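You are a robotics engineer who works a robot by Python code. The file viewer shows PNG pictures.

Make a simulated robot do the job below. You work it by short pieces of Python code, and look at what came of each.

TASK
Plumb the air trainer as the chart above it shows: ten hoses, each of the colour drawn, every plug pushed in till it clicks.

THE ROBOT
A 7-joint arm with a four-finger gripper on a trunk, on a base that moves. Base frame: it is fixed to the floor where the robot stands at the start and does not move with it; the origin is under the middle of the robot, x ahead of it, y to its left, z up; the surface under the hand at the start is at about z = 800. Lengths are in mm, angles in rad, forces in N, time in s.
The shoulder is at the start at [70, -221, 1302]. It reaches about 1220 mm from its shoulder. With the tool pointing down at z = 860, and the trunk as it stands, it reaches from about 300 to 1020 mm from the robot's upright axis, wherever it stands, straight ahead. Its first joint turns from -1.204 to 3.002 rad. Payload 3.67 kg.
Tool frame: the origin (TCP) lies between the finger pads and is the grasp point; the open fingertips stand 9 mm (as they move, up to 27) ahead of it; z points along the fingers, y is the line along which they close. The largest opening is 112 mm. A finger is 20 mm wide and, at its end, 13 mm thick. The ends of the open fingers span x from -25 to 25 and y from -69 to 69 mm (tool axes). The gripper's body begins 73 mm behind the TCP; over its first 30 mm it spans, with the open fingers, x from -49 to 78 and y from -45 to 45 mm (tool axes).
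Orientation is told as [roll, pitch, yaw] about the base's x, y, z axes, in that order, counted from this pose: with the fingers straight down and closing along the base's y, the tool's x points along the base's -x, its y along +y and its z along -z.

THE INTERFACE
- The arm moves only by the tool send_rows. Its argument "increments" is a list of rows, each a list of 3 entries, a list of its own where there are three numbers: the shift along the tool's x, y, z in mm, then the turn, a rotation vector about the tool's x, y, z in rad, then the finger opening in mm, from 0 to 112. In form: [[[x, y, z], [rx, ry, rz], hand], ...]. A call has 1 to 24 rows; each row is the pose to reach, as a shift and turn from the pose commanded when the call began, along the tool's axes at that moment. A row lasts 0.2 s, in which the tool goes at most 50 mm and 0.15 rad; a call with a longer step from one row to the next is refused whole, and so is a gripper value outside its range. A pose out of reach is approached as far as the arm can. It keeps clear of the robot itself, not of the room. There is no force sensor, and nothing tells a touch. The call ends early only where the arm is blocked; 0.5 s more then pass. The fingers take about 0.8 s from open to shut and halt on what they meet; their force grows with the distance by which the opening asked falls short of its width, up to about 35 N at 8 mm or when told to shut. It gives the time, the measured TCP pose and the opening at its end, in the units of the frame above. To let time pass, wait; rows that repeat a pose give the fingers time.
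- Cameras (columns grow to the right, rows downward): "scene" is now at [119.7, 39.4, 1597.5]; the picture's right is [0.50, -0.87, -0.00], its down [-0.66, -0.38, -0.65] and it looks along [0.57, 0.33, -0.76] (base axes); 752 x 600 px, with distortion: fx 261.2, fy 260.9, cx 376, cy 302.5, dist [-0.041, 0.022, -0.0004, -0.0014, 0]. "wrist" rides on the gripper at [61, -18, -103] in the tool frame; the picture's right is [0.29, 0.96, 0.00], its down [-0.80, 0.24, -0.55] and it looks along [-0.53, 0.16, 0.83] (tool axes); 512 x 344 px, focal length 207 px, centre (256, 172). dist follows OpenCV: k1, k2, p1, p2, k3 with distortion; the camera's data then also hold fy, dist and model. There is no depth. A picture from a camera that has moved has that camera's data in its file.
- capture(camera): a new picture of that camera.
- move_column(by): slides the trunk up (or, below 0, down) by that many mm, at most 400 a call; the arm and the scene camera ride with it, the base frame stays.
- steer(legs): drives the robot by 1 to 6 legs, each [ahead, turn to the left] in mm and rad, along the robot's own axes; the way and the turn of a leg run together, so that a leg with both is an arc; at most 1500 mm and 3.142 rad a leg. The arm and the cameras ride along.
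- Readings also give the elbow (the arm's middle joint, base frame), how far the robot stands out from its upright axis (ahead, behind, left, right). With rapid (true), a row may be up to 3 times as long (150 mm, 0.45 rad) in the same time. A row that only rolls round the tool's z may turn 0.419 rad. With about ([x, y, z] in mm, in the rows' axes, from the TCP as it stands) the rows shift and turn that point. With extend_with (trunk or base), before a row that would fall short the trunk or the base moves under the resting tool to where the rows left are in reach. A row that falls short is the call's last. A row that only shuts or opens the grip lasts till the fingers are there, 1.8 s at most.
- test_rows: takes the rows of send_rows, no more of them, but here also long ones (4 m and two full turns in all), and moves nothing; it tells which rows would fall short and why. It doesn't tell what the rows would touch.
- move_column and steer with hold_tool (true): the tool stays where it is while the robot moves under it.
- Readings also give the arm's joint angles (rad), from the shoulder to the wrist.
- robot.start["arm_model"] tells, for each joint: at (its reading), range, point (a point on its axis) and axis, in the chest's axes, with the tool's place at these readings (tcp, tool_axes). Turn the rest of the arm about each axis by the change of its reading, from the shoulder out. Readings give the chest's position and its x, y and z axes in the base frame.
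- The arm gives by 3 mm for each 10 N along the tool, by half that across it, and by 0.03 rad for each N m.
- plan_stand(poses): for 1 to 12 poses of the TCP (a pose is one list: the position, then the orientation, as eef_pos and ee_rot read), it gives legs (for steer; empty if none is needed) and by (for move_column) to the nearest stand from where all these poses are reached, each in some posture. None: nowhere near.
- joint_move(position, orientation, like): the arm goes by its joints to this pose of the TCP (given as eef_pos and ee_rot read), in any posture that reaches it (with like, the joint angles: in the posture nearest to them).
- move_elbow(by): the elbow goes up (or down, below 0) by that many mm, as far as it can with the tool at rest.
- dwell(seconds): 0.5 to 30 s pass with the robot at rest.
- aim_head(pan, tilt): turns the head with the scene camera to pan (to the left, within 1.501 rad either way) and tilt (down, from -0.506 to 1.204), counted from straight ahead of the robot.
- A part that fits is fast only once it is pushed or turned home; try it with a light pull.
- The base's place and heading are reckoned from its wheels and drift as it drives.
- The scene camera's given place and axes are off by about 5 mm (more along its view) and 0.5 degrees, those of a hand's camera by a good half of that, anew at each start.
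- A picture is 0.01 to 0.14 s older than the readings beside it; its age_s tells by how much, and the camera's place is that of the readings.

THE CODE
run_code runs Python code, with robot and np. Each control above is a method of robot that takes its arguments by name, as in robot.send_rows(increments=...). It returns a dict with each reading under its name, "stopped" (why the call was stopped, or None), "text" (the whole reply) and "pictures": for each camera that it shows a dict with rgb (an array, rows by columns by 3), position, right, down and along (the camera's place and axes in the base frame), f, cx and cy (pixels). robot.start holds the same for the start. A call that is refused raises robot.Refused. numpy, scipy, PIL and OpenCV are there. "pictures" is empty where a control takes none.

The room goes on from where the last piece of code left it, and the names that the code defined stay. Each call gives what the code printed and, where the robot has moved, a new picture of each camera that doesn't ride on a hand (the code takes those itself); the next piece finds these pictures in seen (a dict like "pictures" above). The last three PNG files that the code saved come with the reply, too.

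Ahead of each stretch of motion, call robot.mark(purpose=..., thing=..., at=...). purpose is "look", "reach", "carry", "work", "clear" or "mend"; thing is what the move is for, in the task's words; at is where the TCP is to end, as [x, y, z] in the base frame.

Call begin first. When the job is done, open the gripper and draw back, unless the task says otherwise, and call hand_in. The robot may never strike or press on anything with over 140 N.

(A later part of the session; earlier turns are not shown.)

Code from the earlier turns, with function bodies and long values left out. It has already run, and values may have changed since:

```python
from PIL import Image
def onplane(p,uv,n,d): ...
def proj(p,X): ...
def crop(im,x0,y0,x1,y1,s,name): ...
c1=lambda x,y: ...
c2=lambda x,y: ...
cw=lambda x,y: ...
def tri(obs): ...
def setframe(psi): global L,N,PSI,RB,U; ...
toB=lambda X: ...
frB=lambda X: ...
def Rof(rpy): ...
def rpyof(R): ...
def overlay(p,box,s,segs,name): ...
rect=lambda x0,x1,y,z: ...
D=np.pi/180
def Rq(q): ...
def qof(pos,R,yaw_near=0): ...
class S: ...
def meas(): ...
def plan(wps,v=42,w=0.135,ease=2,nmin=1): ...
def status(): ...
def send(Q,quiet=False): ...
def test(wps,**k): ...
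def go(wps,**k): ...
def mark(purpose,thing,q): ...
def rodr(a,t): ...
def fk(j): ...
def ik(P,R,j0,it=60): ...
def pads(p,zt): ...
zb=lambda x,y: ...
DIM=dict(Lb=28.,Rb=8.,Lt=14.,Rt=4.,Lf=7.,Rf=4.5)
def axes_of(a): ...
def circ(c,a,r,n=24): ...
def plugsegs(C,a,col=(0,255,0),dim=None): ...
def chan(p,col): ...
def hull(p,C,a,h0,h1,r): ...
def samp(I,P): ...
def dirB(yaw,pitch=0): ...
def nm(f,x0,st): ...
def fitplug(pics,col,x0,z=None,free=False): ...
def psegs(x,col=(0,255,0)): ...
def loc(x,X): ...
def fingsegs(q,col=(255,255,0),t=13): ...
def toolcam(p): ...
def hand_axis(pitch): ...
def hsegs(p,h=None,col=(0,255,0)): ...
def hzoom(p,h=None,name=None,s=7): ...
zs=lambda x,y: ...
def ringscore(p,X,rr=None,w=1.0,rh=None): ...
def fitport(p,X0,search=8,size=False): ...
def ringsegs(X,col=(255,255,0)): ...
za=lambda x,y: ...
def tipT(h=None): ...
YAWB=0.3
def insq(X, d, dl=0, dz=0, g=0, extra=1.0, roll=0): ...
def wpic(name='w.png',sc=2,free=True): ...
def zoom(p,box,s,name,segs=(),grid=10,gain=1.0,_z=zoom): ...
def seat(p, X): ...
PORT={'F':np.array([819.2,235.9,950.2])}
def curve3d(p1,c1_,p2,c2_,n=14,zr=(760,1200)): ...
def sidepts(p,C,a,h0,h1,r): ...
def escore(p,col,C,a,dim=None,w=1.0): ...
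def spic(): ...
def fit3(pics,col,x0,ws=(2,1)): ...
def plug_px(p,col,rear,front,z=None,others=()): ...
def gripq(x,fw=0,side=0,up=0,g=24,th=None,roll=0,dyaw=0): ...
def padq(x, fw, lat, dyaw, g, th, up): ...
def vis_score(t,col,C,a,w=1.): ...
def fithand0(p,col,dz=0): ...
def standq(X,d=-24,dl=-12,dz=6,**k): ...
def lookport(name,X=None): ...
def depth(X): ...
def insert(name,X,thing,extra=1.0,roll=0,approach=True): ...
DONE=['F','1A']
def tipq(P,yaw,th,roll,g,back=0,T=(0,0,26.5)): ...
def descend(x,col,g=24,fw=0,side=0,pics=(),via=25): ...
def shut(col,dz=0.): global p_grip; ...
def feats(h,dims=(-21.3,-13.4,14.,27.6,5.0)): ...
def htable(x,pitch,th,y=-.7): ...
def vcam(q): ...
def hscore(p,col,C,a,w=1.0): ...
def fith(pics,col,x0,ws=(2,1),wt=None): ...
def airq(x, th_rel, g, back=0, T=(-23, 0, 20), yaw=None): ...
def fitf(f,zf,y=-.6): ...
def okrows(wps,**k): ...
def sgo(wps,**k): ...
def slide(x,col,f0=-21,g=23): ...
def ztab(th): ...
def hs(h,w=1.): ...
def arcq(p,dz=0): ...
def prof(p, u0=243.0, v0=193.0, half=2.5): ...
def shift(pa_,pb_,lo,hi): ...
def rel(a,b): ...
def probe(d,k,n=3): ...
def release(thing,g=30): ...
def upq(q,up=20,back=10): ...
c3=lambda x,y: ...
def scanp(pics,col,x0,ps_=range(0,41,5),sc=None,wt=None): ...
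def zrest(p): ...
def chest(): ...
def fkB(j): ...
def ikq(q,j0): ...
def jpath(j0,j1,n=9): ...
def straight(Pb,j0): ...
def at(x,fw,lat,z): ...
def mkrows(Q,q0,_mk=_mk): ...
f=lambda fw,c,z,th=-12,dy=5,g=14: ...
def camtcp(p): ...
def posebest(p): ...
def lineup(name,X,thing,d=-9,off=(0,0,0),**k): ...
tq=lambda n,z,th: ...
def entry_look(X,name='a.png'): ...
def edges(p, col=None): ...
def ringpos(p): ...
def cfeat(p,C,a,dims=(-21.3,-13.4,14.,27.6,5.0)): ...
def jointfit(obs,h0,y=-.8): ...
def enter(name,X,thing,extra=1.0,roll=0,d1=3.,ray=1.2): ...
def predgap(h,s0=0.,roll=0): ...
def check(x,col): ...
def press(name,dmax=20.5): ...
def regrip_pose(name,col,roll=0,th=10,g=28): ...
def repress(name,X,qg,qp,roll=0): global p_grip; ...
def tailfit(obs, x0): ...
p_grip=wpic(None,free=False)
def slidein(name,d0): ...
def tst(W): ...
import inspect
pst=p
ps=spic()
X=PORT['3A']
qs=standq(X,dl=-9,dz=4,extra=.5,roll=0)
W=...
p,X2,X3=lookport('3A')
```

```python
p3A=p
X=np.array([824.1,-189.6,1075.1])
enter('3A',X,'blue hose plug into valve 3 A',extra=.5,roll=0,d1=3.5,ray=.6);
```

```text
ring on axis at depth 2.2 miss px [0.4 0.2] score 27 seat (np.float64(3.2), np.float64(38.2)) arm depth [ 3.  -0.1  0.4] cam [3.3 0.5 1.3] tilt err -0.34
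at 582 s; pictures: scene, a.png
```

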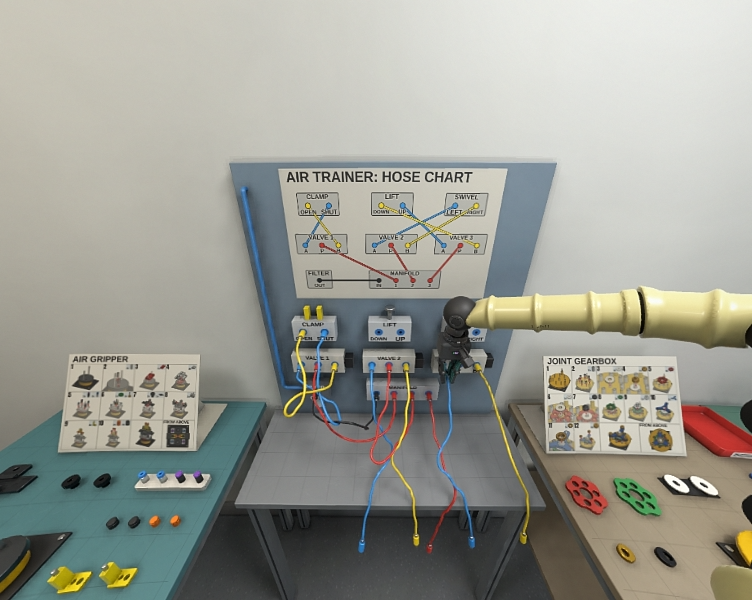

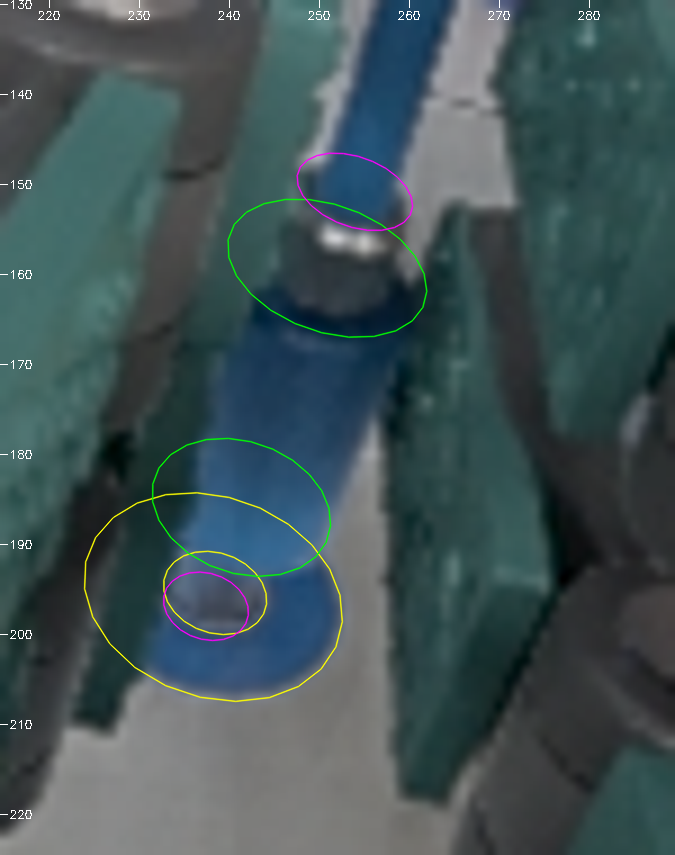

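```python
r=slidein('3A',3.5);print(r)
```

```text
seat 3.2 -> 6.2 arm [ 6.2 -0.3 -0.3] tilt err -0.22
pressed: tip at [13.5 -0.  -0.9] seat 13.3 edges [ 7.53 12.06  4.53] tilt err -0.9
more: tip at [14.   1.3 -0.8] edges [ 6.84 11.65  4.81] tilt err -1.3
pulled to 12.3 : tip at [14.1  0.6 -1. ] edges [ 6.86 12.02  5.16] moved px 0.35
HOLDS port est [ 825.6 -188.7 1074.2]
True
at 586 s; pictures: scene, a.png
```

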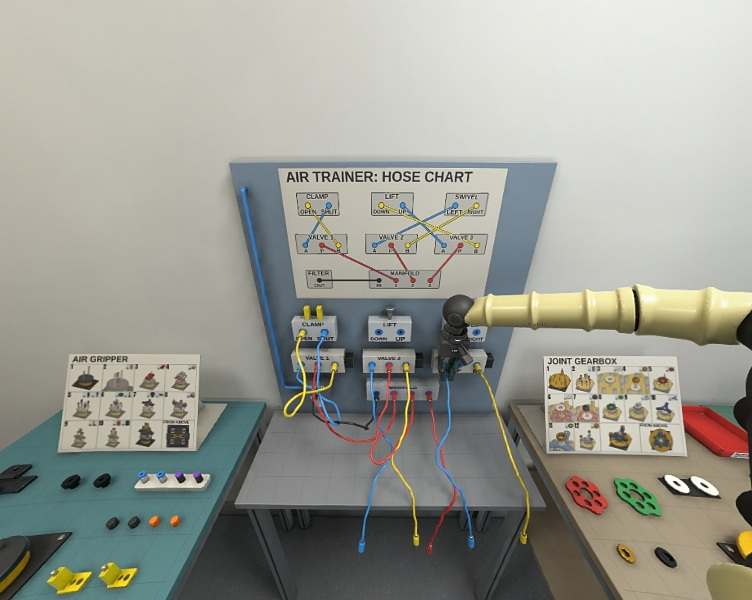

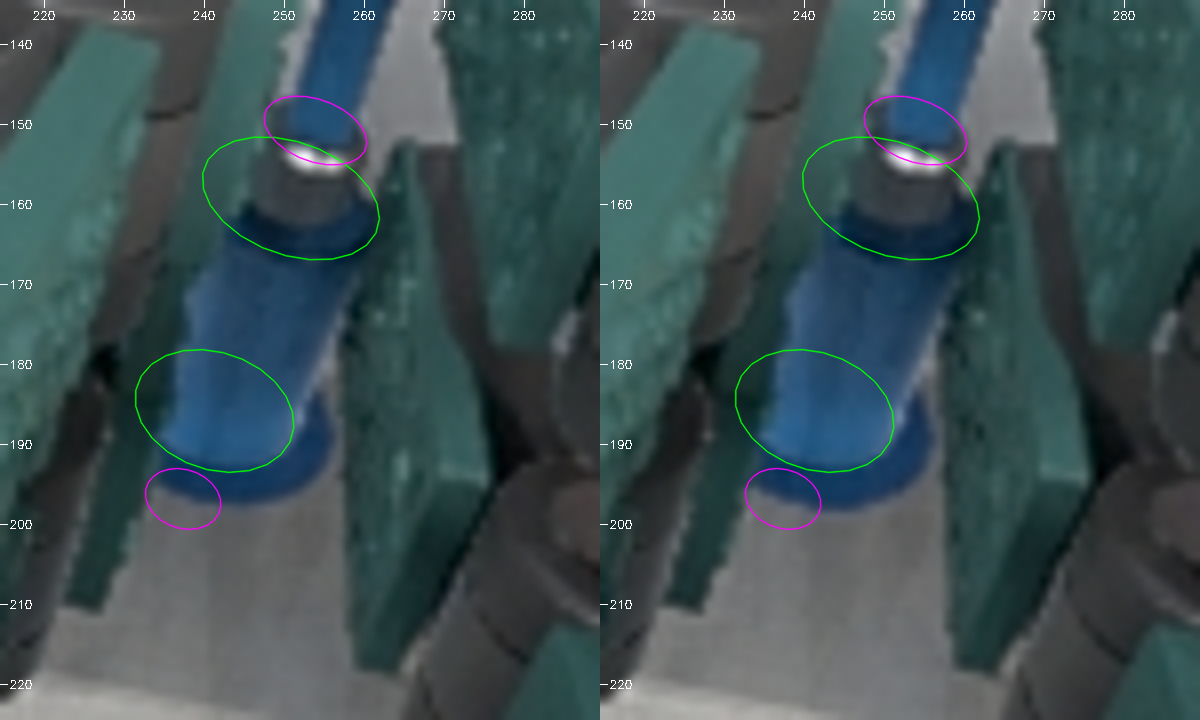

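```python
DONE.append('3A')
ps=spic()
for nm_,uv in dict(b2=(361.5,546),y3=(416,540),r3=(429.5,548),b3=(472,542),y2=(523.5,538)).items():
    print(nm_,[toB(onplane(ps,uv,frB([1,0,0]),n_)).round(0) for n_ in(500,520,540,560)])
zoom(ps,(345,470,545,570),6,'s.png',gain=1.4);
pw=wpic(None,free=False)
def seatsegs(name,d=0,X=None):
    X=PORT[name] if X is None else X
    return ringsegs(X)+plugsegs(frB(X+[-(28-13)+d,0,0]),dirB(YAWB),(0,255,0))
X3b=PORT['3B']+[2.5,0,-1]
u=proj(pw,frB(X3b));print(u)
u=u.round().astype(int)
a=zoom(pw,(u[0]-35,u[1]-60,u[0]+35,u[1]+20),9,None,gain=1.2)
u=proj(p3A,frB(X3b)).round().astype(int)
b=zoom(p3A,(u[0]-35,u[1]-60,u[0]+35,u[1]+20),9,None,gain=1.2)
Image.fromarray(np.hstack([a,b])).save('a.png')
```

```text
b2 [array([500.,  61., 693.]), array([520.,  63., 640.]), array([540.,  66., 586.]), array([560.,  68., 533.])]
y3 [array([500., -91., 729.]), array([520., -97., 678.]), array([ 540., -104.,  627.]), array([ 560., -110.,  576.])]
r3 [array([ 500., -133.,  684.]), array([ 520., -141.,  630.]), array([ 540., -150.,  576.]), array([ 560., -159.,  522.])]
b3 [array([ 500., -248.,  720.]), array([ 520., -263.,  669.]), array([ 540., -278.,  617.]), array([ 560., -293.,  565.])]
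y2 [array([ 500., -384.,  746.]), array([ 520., -407.,  696.]), array([ 540., -430.,  645.]), array([ 560., -452.,  595.])]
[ 88.074 150.657]
at 586 s; pictures: s.png, a.png
```

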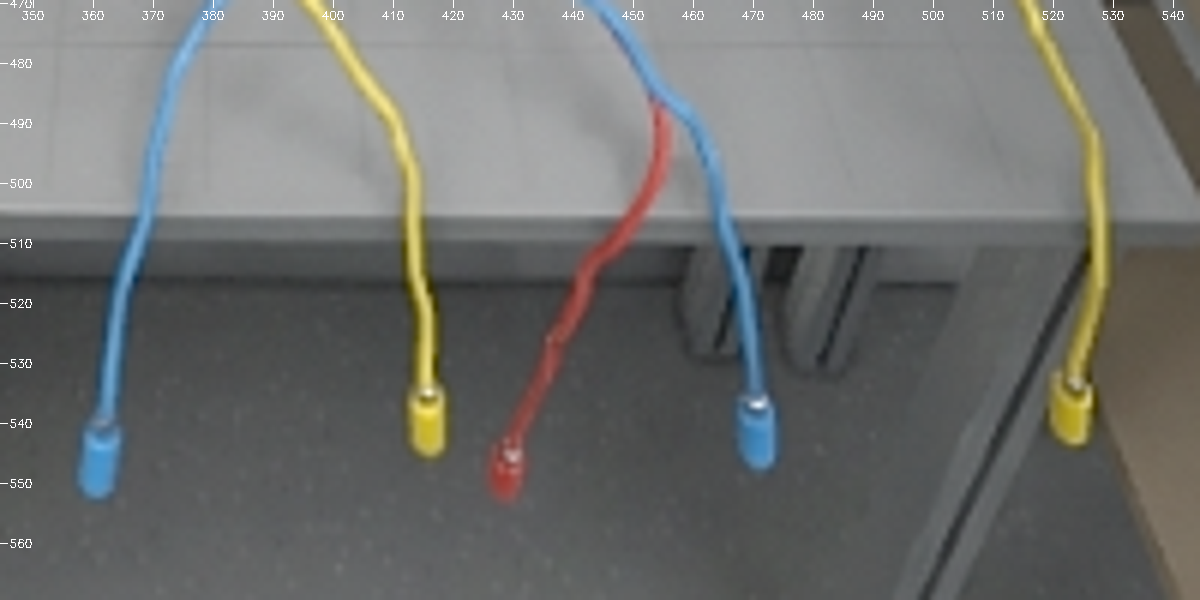

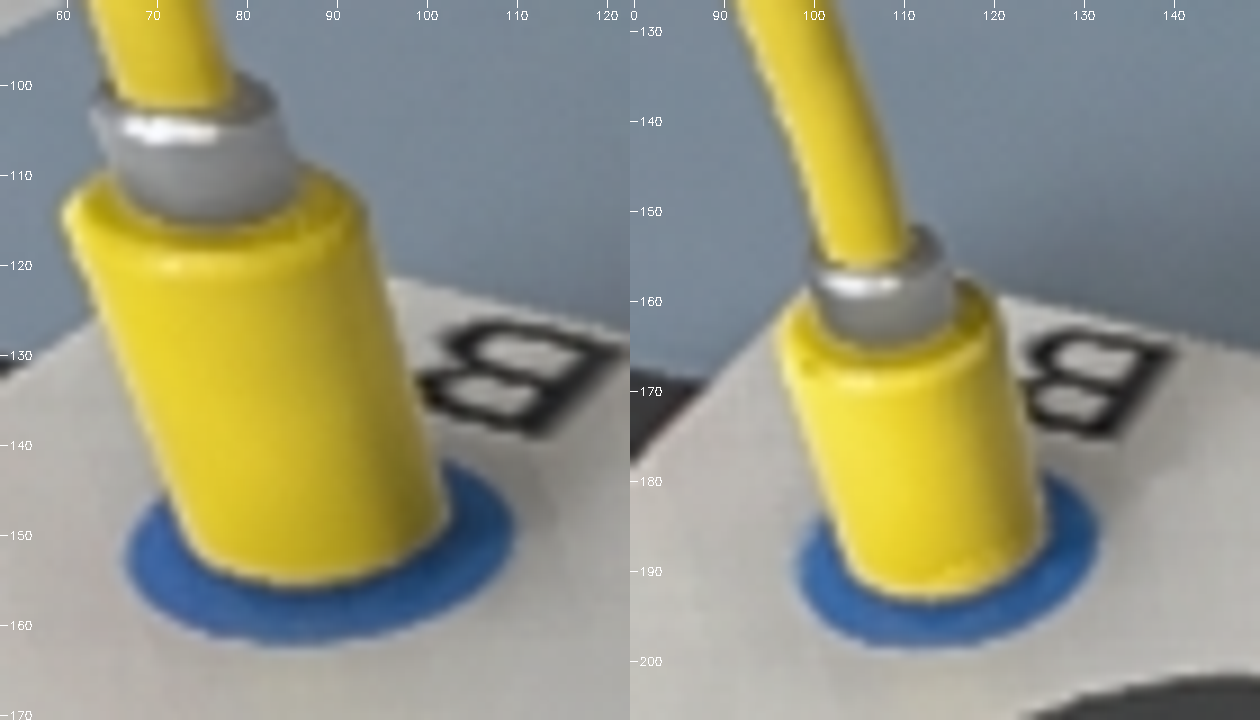

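```python
from scipy.ndimage import map_coordinates,gaussian_filter
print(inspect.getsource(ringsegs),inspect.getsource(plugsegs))
def samp(img,U): return np.stack([map_coordinates(img[...,c],[U[:,1],U[:,0]],order=1,mode='nearest') for c in range(3)],1)
NB=dirB(YAWB);LB=dirB(YAWB+90);ZB=np.array([0,0,1.])
def gapfit(p,name,X=None,R=11.5,r=7.6,span=95,span2=40,show=False):
    X=(PORT[name]+[2,0,0]) if X is None else X;C0=frB(X);img=p['rgb'].astype(float)
    v=p['position']-C0;ph=np.arctan2(v@ZB,v@LB)
    E=lambda a:np.cos(a)[:,None]*LB+np.sin(a)[:,None]*ZB
    e1=E(ph+np.linspace(-span,span,41)*D);e2=E(ph+np.linspace(-span2,span2,17)*D)
    blue=lambda c:(c[:,2]-c[:,0])/(c.sum(1)+30)
    def rs(y):
        C=C0+y[0]*LB+y[1]*ZB;return (blue(samp(img,proj(p,C+(y[2]-.8)*e1)))-blue(samp(img,proj(p,C+(y[2]+.8)*e1)))).mean()
    best=max(((rs([a,b,R]),a,b) for a in np.arange(-4,4.1,1) for b in np.arange(-5,5.1,1)))
    y,sv=nm(lambda y:-rs([y[0],y[1],R]),best[1:],[.5,.5]);C=C0+y[0]*LB+y[1]*ZB
    gs=np.arange(-2,7,.05);prof=np.array([samp(img,proj(p,C-g*NB+r*e2)).mean(0) for g in gs])
    lum=prof@[.3,.55,.15];gr=np.linalg.norm(np.gradient(gaussian_filter(prof,(4,0)),axis=0),axis=1);i=gr.argmax();w=np.clip(gr-gr[i]*.6,0,None);g=(gs*w).sum()/w.sum()
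    if show:
        u=proj(p,C).round().astype(int)
        return round(g,2),zoom(p,(u[0]-30,u[1]-40,u[0]+30,u[1]+20),6,None,[(C+R*e1,(255,0,255)),(C-g*NB+r*e2,(0,255,0))],gain=1.2)
    return round(g,2),np.round(y,1),round(-sv,2)
ims=[]
for pp,n_ in((pw,'3B'),(p3A,'3B'),(p3A,'2P'),(p3A,'2A'),(pst,'M3'),(pst,'1B')):
    print(n_,gapfit(pp,n_));ims.append(gapfit(pp,n_,show=True)[1])
Image.fromarray(np.vstack([np.hstack(ims[:3]),np.hstack(ims[3:])])).save('a.png')
```

```text
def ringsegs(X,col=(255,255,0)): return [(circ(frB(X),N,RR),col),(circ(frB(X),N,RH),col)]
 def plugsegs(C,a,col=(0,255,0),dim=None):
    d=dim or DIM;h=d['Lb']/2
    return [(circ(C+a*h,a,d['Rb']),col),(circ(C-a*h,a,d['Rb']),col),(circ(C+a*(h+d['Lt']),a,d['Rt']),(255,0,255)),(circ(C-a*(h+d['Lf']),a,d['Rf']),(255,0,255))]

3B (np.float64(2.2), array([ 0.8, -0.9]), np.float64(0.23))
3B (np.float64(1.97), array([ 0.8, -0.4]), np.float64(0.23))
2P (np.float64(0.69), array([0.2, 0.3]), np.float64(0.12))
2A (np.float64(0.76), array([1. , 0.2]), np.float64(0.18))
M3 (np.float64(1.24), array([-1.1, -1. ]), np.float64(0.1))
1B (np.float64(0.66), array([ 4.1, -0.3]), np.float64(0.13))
at 586 s; pictures: a.png
```

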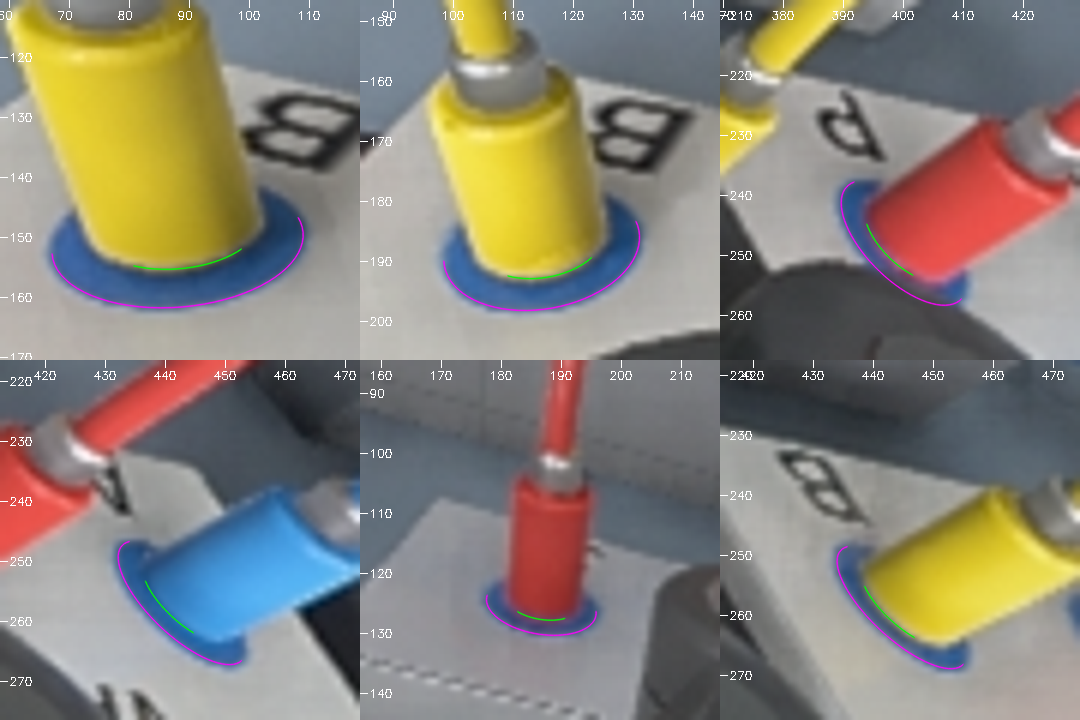

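```python
names=[k for k in PORT]
res={}
for pp in S.pics:
    if 'rgb' not in pp: continue
    for n_ in DONE:
        C=frB(PORT[n_]);v=pp['position']-C;d=np.linalg.norm(v)
        if d>260 or (C-pp['position'])@pp['along']<60: continue
        u=proj(pp,C)
        if not(20<u[0]<492 and 20<u[1]<262): continue
        g,y,sc=gapfit(pp,n_)
        if sc>.14 and -1<g<4: res.setdefault(n_,[]).append((pp['id'],float(g),int(np.degrees(np.arccos(-v@NB/d)))))
for k,v in res.items(): print(k,v)
```

```text
F [(18, 1.76, 45)]
1A [(27, 1.09, 45), (28, 1.29, 45)]
1P [(27, 3.69, 46), (28, 3.72, 46), (67, 0.5, 43), (68, 2.59, 42), (69, 3.65, 42), (70, 3.61, 40), (74, 0.66, 43), (75, 0.54, 43), (76, 0.81, 42), (77, 1.82, 42), (78, 1.84, 42), (79, 1.76, 43), (80, 3.09, 42), (82, 0.71, 44), (83, 0.69, 44), (84, 0.53, 44), (85, 0.4, 44), (86, 0.92, 43), (87, 1.49, 42), (88, 1.55, 43), (89, 2.26, 42), (90, 0.82, 43), (91, 1.09, 43), (92, 0.64, 43), (93, 0.67, 42), (94, 1.78, 43), (95, 0.23, 43), (96, 0.43, 43), (167, 0.78, 61), (170, 0.86, 57), (171, 0.78, 59), (173, 0.74, 61)]
1B [(27, 3.62, 52), (28, 3.63, 51), (56, 3.14, 56), (57, 3.07, 55), (63, 3.59, 50), (64, 2.91, 55), (65, 3.04, 56), (67, 3.64, 49), (68, 3.92, 48), (69, 3.95, 47), (74, 3.52, 49), (75, 3.53, 49), (76, 3.69, 48), (77, 3.73, 48), (78, 3.72, 48), (79, 3.75, 48), (80, 3.47, 47), (82, 3.45, 49), (83, 3.45, 49), (84, 3.44, 49), (85, 3.51, 49), (86, 3.52, 48), (87, 3.51, 48), (88, 3.45, 48), (89, 3.57, 48), (90, 3.47, 48), (92, 3.69, 48), (93, 3.66, 48), (94, 3.66, 48), (95, 3.41, 49), (96, 3.51, 48), (110, 0.49, 45), (111, 0.77, 45), (163, 0.73, 59), (165, 0.81, 62), (167, 0.87, 55), (168, 0.84, 56), (169, 0.93, 55), (172, 0.79, 56), (173, 0.76, 55)]
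IN [(38, 0.8, 38), (39, 2.22, 38), (110, 1.28, 63), (111, 1.82, 63), (141, 2.6, 48), (142, 2.68, 41), (145, 0.87, 42), (146, 1.21, 42), (182, 0.72, 52), (183, 0.97, 54), (184, 1.08, 54), (185, 1.01, 54), (192, 0.75, 61), (193, 0.71, 61), (194, 0.67, 63), (195, 0.72, 63)]
C_SHUT [(47, 1.31, 40), (48, 1.45, 39), (119, 2.84, 48), (120, 2.87, 48), (121, 3.03, 47)]
2A [(56, 0.34, 43), (57, 0.88, 43), (110, 2.21, 42), (111, 2.21, 42), (166, 1.57, 47), (167, 1.88, 42), (168, 0.74, 43), (169, 1.28, 42), (172, 0.42, 43), (173, 0.75, 42)]
2B [(56, 3.75, 50), (57, 3.79, 50), (164, 3.81, 46), (166, 3.3, 52), (167, 3.89, 49), (168, 3.78, 50), (169, 3.86, 50), (172, 3.73, 50), (173, 3.89, 50), (215, 3.71, 43), (216, 3.83, 43), (217, 0.99, 46), (218, 1.33, 45), (228, 1.04, 57), (229, 1.05, 57), (230, 1.06, 57), (231, 1.05, 57)]
C_OPEN [(119, 0.56, 45), (120, 0.5, 46), (121, 0.79, 45)]
3B [(131, 1.98, 44), (132, 0.16, 43), (133, 0.04, 43), (225, 1.97, 42), (226, 1.96, 49), (227, 2.12, 49), (228, 2.06, 51), (229, 2.11, 52), (230, 2.18, 51), (231, 2.2, 51)]
3A [(138, 3.57, 52), (139, 3.52, 52), (140, 3.53, 52), (162, 3.75, 50), (215, 3.67, 51), (216, 3.57, 51), (217, 3.3, 54), (218, 3.45, 53), (226, 2.95, 42), (227, 3.97, 42), (228, 0.29, 45), (229, 0.09, 45), (230, 0.7, 44), (231, 0.71, 44)]
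2P [(163, 3.45, 41), (164, 0.42, 45), (165, 0.84, 44), (172, 0.93, 44), (226, 1.0, 60), (227, 0.97, 61), (228, 0.98, 62), (229, 0.92, 63), (230, 0.98, 62), (231, 0.98, 62)]
M1 [(194, 0.74, 57), (195, 0.63, 57)]
at 586 s; pictures: none, as the robot has not moved
```

```python
L=-263
q=release('blue hose plug in valve 3 A',g=28)
W=[upq(q,up=30),(700,-212,1150,-25,5,0,28),(595,L+15,1100,-75,0,0,30),(540,L-30,965,-130,0,0,34),(497,L-18,865,-168,-12,0,36),(478,L,803,-180,-34,0,36)]
tst(W)
mark('reach','blue hose, free plug',(505,L,700))
sgo(W)
p1=wpic('w.png');ps=spic()
```

```text
every row is in reach
t 593.5 meas [ 478.3 -262.8  802.5 -179.9  -33.9    0.3] err [ 0.3  0.2 -0.5  0.1  0.1  0.3] gap 35.5 J [ 1.69  1.3   0.37  2.48 -0.04  1.18  2.06] elb [ 402. -636. 1284.]
at 593 s; pictures: scene, w.png
```

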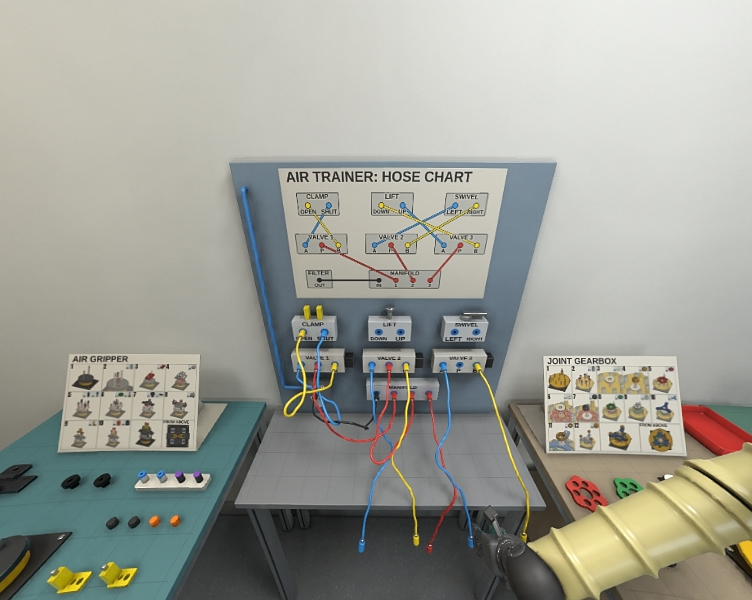

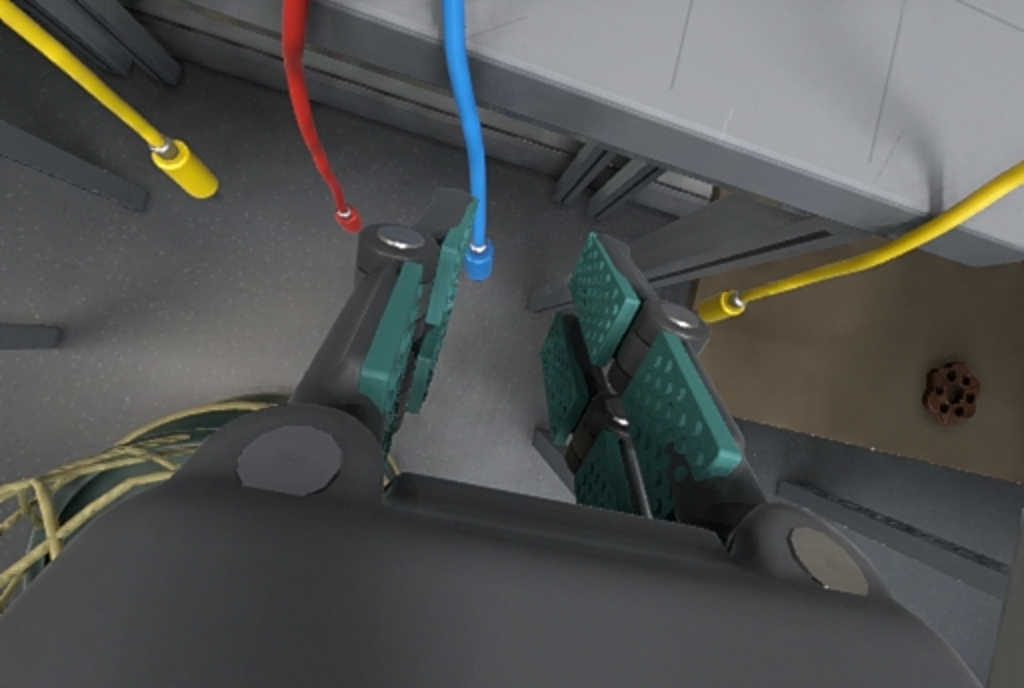

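```python
TL={}
for nm_,u1,u2 in(('b3',(479,264),(471,542)),('r3',(349,220),(429,548.5)),('y3',(187,169),(416,540)),('y2',(718,307),(523.5,538))):
    Xp,e=tri([(p1,np.array(cw(*u1))),(ps,np.array(u2))]);TL[nm_]=toB(Xp);print(nm_,toB(Xp).round(1),e)
xb3=fith([p1,ps],'b',np.r_[TL['b3'],180,-76],wt=[1,.7])
a=zoom(p1,(210,90,270,160),9,None,psegs(xb3),gain=1.3);b=zoom(ps,(455,525,485,560),18,None,psegs(xb3),gain=1.3)
Image.fromarray(np.hstack([a,b])).save('a.png')
qa=airq(xb3,15,36,back=36,T=(-23.5,0,21),yaw=-175);print(qa.round(1));tst([qa,airq(xb3,14,30,T=(-23,-.3,21.5),yaw=-175)])
```

```text
b3 [ 515.5 -254.5  683.4] [array([0.7, 1.8]), array([-0.6, -0.8])]
r3 [ 543.1 -148.7  569.3] [array([0.3, 1.5]), array([-0.3, -0.9])]
y3 [521.3 -96.7 681.3] [array([0.6, 3.1]), array([-0.3, -1.3])]
y2 [ 540.2 -430.   646.6] [array([-0.8,  0.6]), array([ 0.1, -0.5])]
Traceback (most recent call last):
  File "code61", line 6, in <lambda>
    for w in ws: x,v=nm(lambda x:-sum(k*hscore(p,col,frB(x[:3]),dirB(x[3],x[4]),w=w) for p,k in zip(pics,wt)),x,[1.5,1,2,4,4])
                                  ~~~^^^^^^^^^^^^^^^^^^^^^^^^^^^^^^^^^^^^^^^^^^^^^^^^^^^^^^^^^^^^^^^^^^^^^^^^
  File "code61", line 6, in <genexpr>
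    for w in ws: x,v=nm(lambda x:-sum(k*hscore(p,col,frB(x[:3]),dirB(x[3],x[4]),w=w) for p,k in zip(pics,wt)),x,[1.5,1,2,4,4])
                                        ~~~~~~^^^^^^^^^^^^^^^^^^^^^^^^^^^^^^^^^^^^^^
  File "code61", line 3, in hscore
    P,Nn=hull(p,C,a,-14,14,7.8);I=chan(p,col);return np.mean(samp(I,P-w*Nn)-samp(I,P+w*Nn))
                                                             ~~~~^^^^^^^^^^
  File "code259", line 3, in samp
    def samp(img,U): return np.stack([map_coordinates(img[...,c],[U[:,1],U[:,0]],order=1,mode='nearest') for c in range(3)],1)
                                      ~~~~~~~~~~~~~~~^^^^^^^^^^^^^^^^^^^^^^^^^^^^^^^^^^^^^^^^^^^^^^^^^^^
RuntimeError: invalid shape for coordinate array
at 593 s; pictures: none, as the robot has not moved
```

```python
def samp(I,P):
    if I.ndim==3: return np.stack([samp(I[...,c],P) for c in range(3)],1)
    return map_coordinates(I,[P[:,1],P[:,0]],order=1,mode='nearest')
xb3=fith([p1,ps],'b',np.r_[TL['b3'],180,-76],wt=[1,.7])
a=zoom(p1,(210,90,270,160),9,None,psegs(xb3),gain=1.3);b=zoom(ps,(455,525,485,560),18,None,psegs(xb3),gain=1.3)
Image.fromarray(np.hstack([a,b])).save('a.png')
qa=airq(xb3,15,36,back=36,T=(-23.5,0,21),yaw=-175);print(qa.round(1));tst([qa,airq(xb3,14,30,T=(-23,-.3,21.5),yaw=-175)])
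```

```text
plugh [ 517.5 -252.2  692.6  214.3  -81.9] 45.5
[ 473.5 -253.4  735.7 -174.5  -67.9    3.9   36. ]
every row is in reach
at 593 s; pictures: scene, a.png
```

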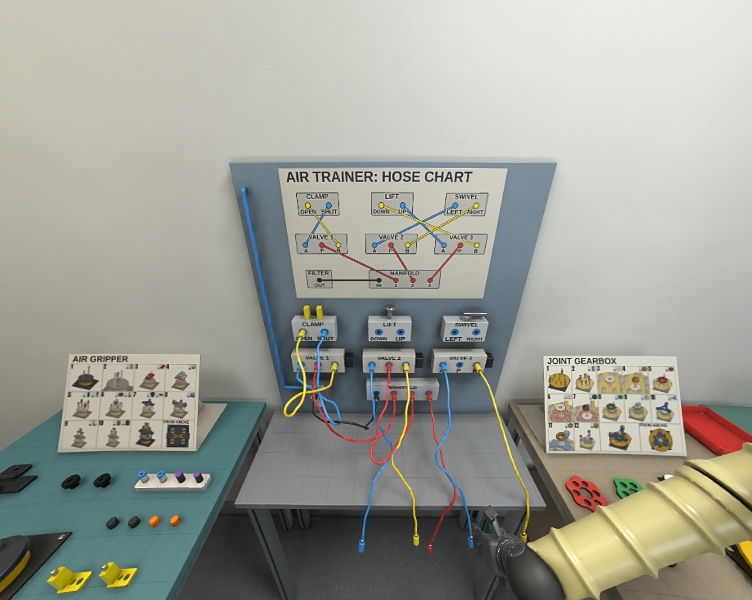

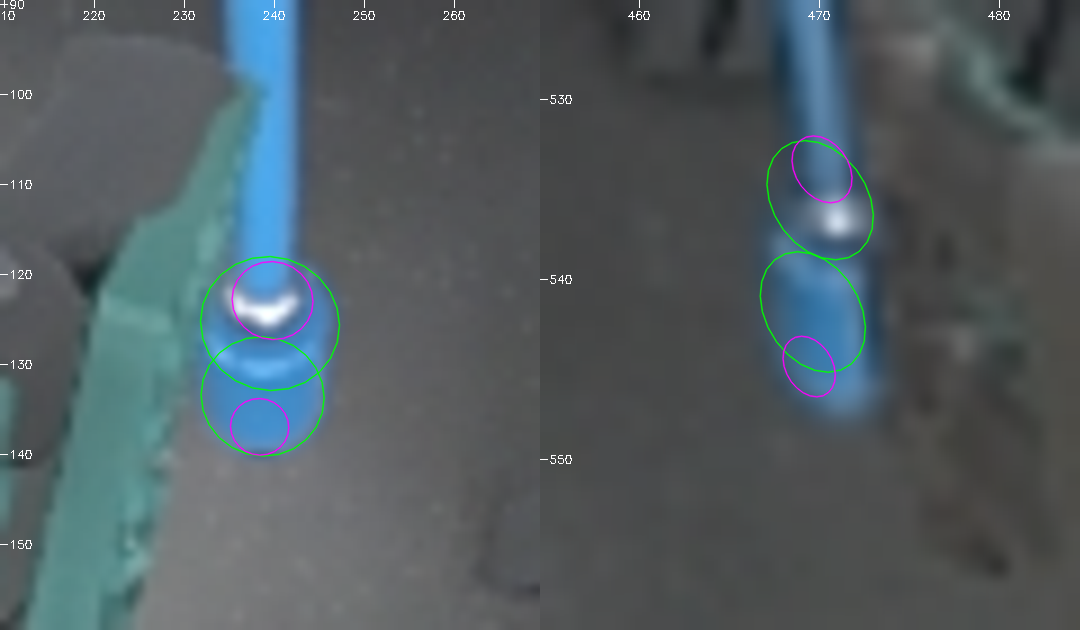

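```python
x0=np.array([516,-253.5,686,205,-80.])
qa=airq(x0,15,36,back=36,T=(-23.5,0,21),yaw=-175)
sgo([qa],v=36)
p2=wpic('w.png')
xb3=fith([p1,p2],'b',x0)
zoom(p2,(205,110,285,210),9,'a.png',psegs(xb3),gain=1.3);print(p2['R'].T@(frB(xb3[:3])-p2['tcp']))
```

```text
t 595.2 meas [ 472.4 -255.5  731.3 -174.4  -65.3    3.2] err [-1.4 -0.6  0.4  0.1  0.2 -0.1] gap 35.5 J [ 1.17  1.01  0.47  2.24 -0.72  1.69  2.37] elb [ 480. -550. 1157.] 
plugh [ 519.7 -251.5  687.7  216.8  -79. ] 50.1
[-20.38   -1.558  60.611]
at 595 s; pictures: scene, w.png, a.png
```

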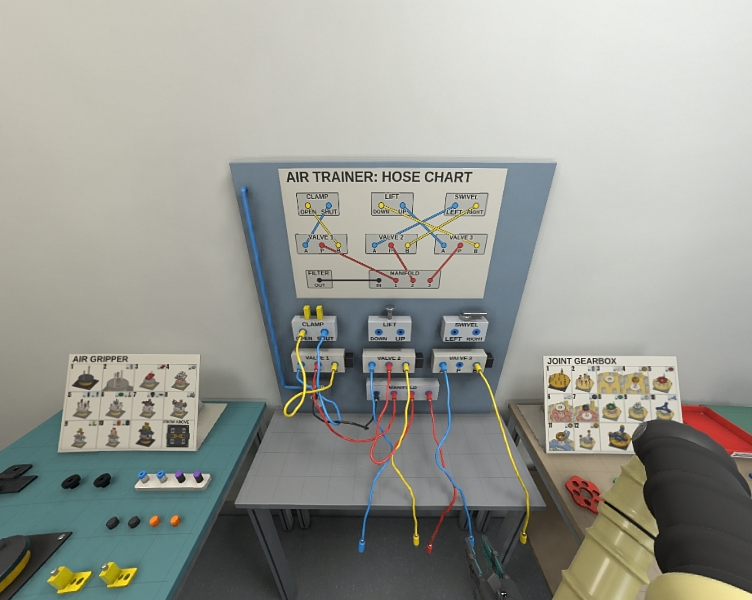

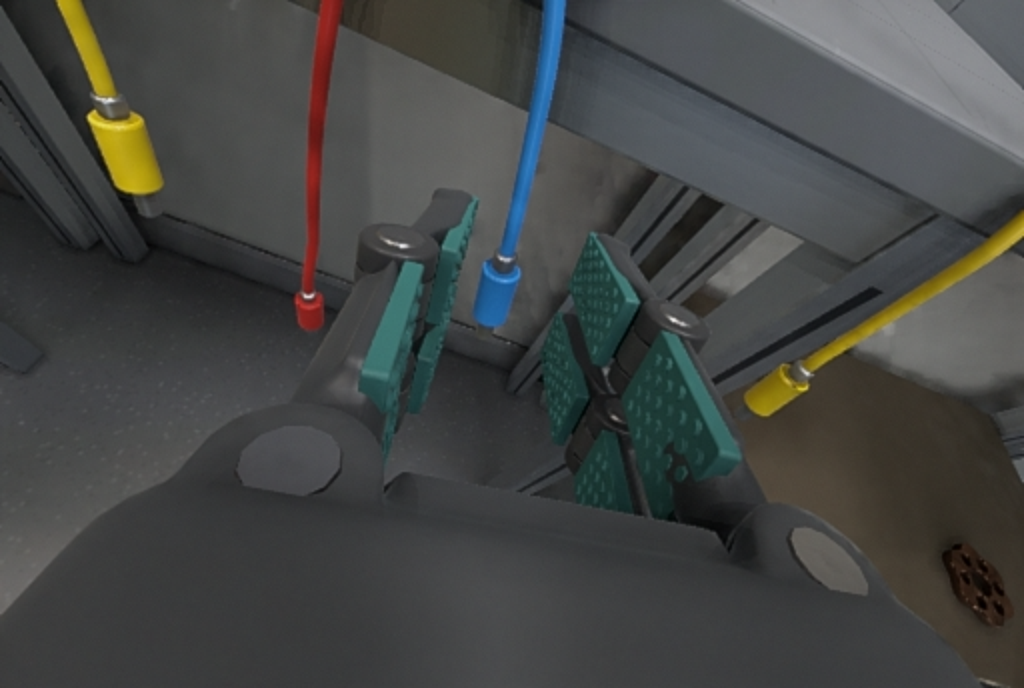

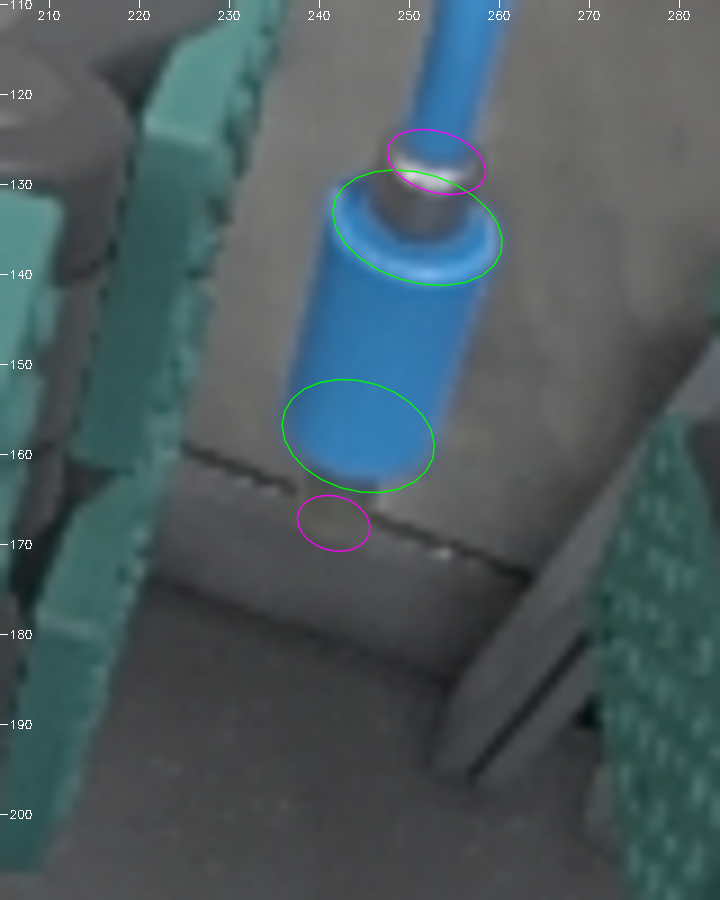

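```python
xf=tailfit([(p1,[123.2,np.nan,130.5,140.2,np.nan]),(p2,[128.4,136.4,140.0,163.3,np.nan])],xb3)
qg=airq(xf,14,30,T=(-23,-.3,21.5),yaw=-175);print(qg.round(1))
go([qg],v=20)
p3=wpic('w.png');xg=fith([p2,p3],'b',xf);print(p3['R'].T@(frB(xg[:3])-p3['tcp']),p3['R'].T@dirB(xg[3],xg[4]))
zoom(p3,(220,140,280,215),11,'a.png',gain=1.3);
```

```text
in tool [-18.7  59.4  10.1] [ 0.2 -0.  -0.3 -0.  -0.  -0.2  0.3] -> [ 519.3 -251.4  689.8 -153.   -74.4]
[ 511.1 -249.7  720.1 -173.6  -61.5    5.6   30. ]
t 596.5 meas [ 511.3 -250.5  719.5 -173.7  -61.4    5.4] err [ 0.2 -0.8 -0.6 -0.2  0.1 -0.2] gap 30.8 J [ 1.24  1.01  0.49  2.21 -0.6   1.58  2.33] elb [ 489. -547. 1173.] 
plugh [ 520.2 -251.1  687.1 -137.2  -79.5] 44.5
[-24.783  -0.94   23.749] [-0.939  0.013  0.344]
at 596 s; pictures: scene, w.png, a.png
```

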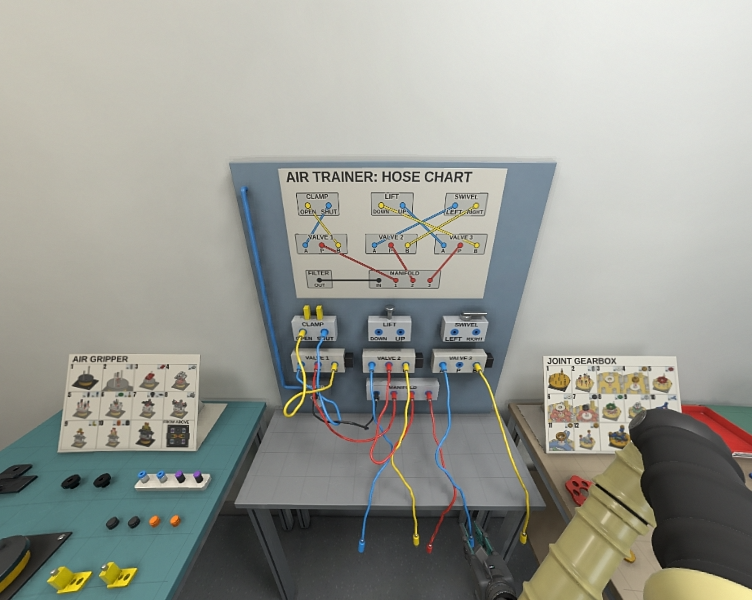

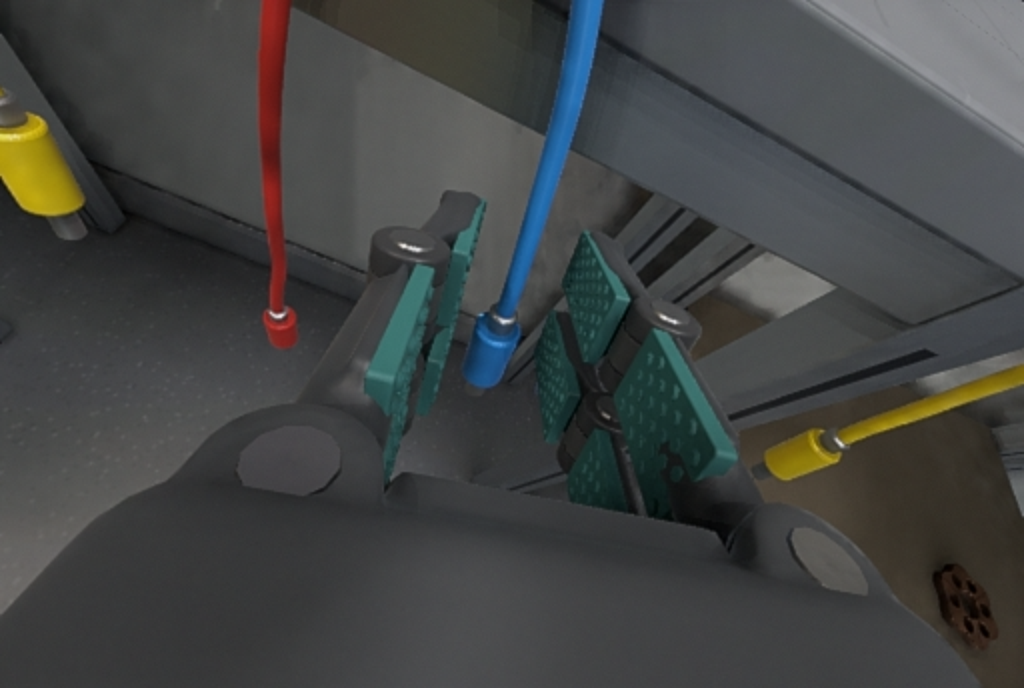

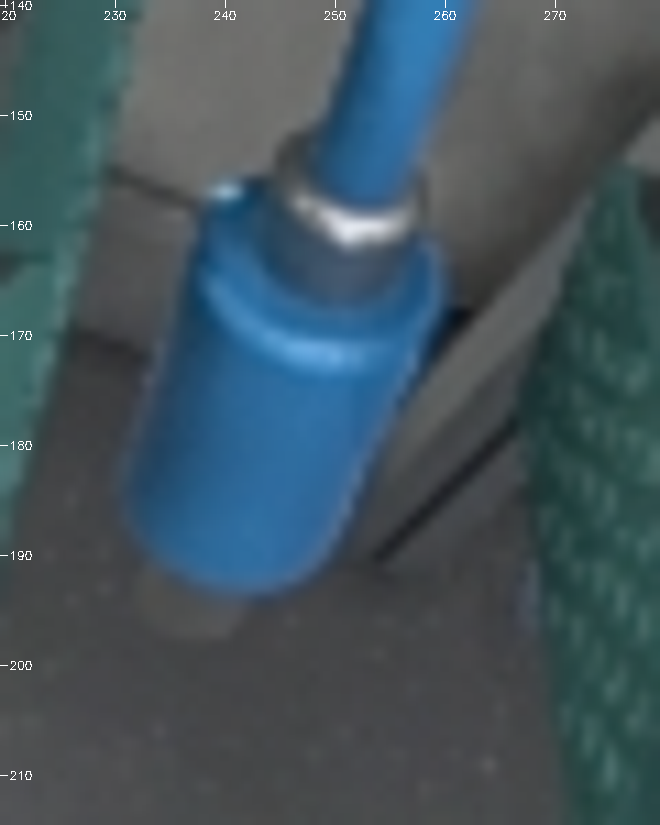

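```python
f1=[123.2,np.nan,130.5,140.2,np.nan];f2=[128.4,136.4,140.0,163.3,np.nan];f3=[158.6,167.4,171.7,193.5,197.6]
xf=tailfit([(p1,f1),(p2,f2),(p3,f3)],xg);xf2=tailfit([(p2,f2),(p3,f3)],xg);xf3=tailfit([(p3,f3)],xg)
```

```text
in tool [-22.9  22.1  15.7] [ 0.3 -0.1 -0.9  0.  -0.1 -0.3 -0.2  0.7 -0.4 -0.1 -0.1  0.8] -> [ 519.7 -251.   689.6 -148.1  -75.6]
in tool [-23.2  22.7  15.8] [ 0.2 -0.  -0.2 -0.2  0.7 -0.5 -0.2 -0.4  0.5] -> [ 520.1 -251.   689.  -147.8  -75.8]
in tool [-15.2  12.4  19.3] [ 0.3 -0.6  0.2 -0.   0.1] -> [ 514.7 -250.4  700.9 -139.8  -78.8]
at 596 s; pictures: none, as the robot has not moved
```

```python
p_ref=p_grip;h_ref=S.hand.copy()
send([np.r_[S.q,0]]);p_grip=wpic(None,free=False);S.col='b'
Image.fromarray(np.hstack([zoom(pp,(220,140,280,215),11,None,gain=1.3) for pp in(p_grip,p_ref)])).save('a.png')
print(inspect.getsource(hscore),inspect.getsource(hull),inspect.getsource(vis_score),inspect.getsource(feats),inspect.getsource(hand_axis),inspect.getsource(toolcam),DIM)
```

```text
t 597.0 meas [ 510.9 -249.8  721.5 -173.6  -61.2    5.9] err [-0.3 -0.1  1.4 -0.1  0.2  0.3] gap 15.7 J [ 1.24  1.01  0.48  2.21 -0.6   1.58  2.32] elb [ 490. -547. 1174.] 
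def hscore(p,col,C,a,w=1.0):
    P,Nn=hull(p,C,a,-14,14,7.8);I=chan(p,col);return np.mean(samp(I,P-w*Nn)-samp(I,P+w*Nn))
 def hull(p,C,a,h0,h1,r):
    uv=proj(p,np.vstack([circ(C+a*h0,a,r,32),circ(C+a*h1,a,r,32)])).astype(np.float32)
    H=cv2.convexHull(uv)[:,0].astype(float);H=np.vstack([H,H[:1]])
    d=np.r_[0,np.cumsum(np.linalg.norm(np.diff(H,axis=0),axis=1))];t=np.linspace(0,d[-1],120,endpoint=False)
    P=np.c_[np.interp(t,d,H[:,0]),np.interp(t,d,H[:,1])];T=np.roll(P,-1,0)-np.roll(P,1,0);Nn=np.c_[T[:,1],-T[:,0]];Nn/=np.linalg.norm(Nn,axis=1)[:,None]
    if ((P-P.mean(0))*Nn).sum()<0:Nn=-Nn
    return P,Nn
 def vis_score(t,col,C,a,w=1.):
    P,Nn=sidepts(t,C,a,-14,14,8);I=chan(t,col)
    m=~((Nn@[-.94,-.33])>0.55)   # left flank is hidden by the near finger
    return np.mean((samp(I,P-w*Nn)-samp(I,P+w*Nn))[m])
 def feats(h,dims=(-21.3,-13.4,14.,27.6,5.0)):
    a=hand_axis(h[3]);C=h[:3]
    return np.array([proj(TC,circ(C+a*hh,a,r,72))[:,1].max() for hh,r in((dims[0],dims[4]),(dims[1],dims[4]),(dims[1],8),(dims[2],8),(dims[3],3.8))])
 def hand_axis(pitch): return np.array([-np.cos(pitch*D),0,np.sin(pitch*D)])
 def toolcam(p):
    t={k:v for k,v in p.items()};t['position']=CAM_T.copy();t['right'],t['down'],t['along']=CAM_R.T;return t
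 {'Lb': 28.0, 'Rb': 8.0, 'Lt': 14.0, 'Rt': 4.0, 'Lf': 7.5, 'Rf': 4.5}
at 597 s; pictures: scene, a.png
```

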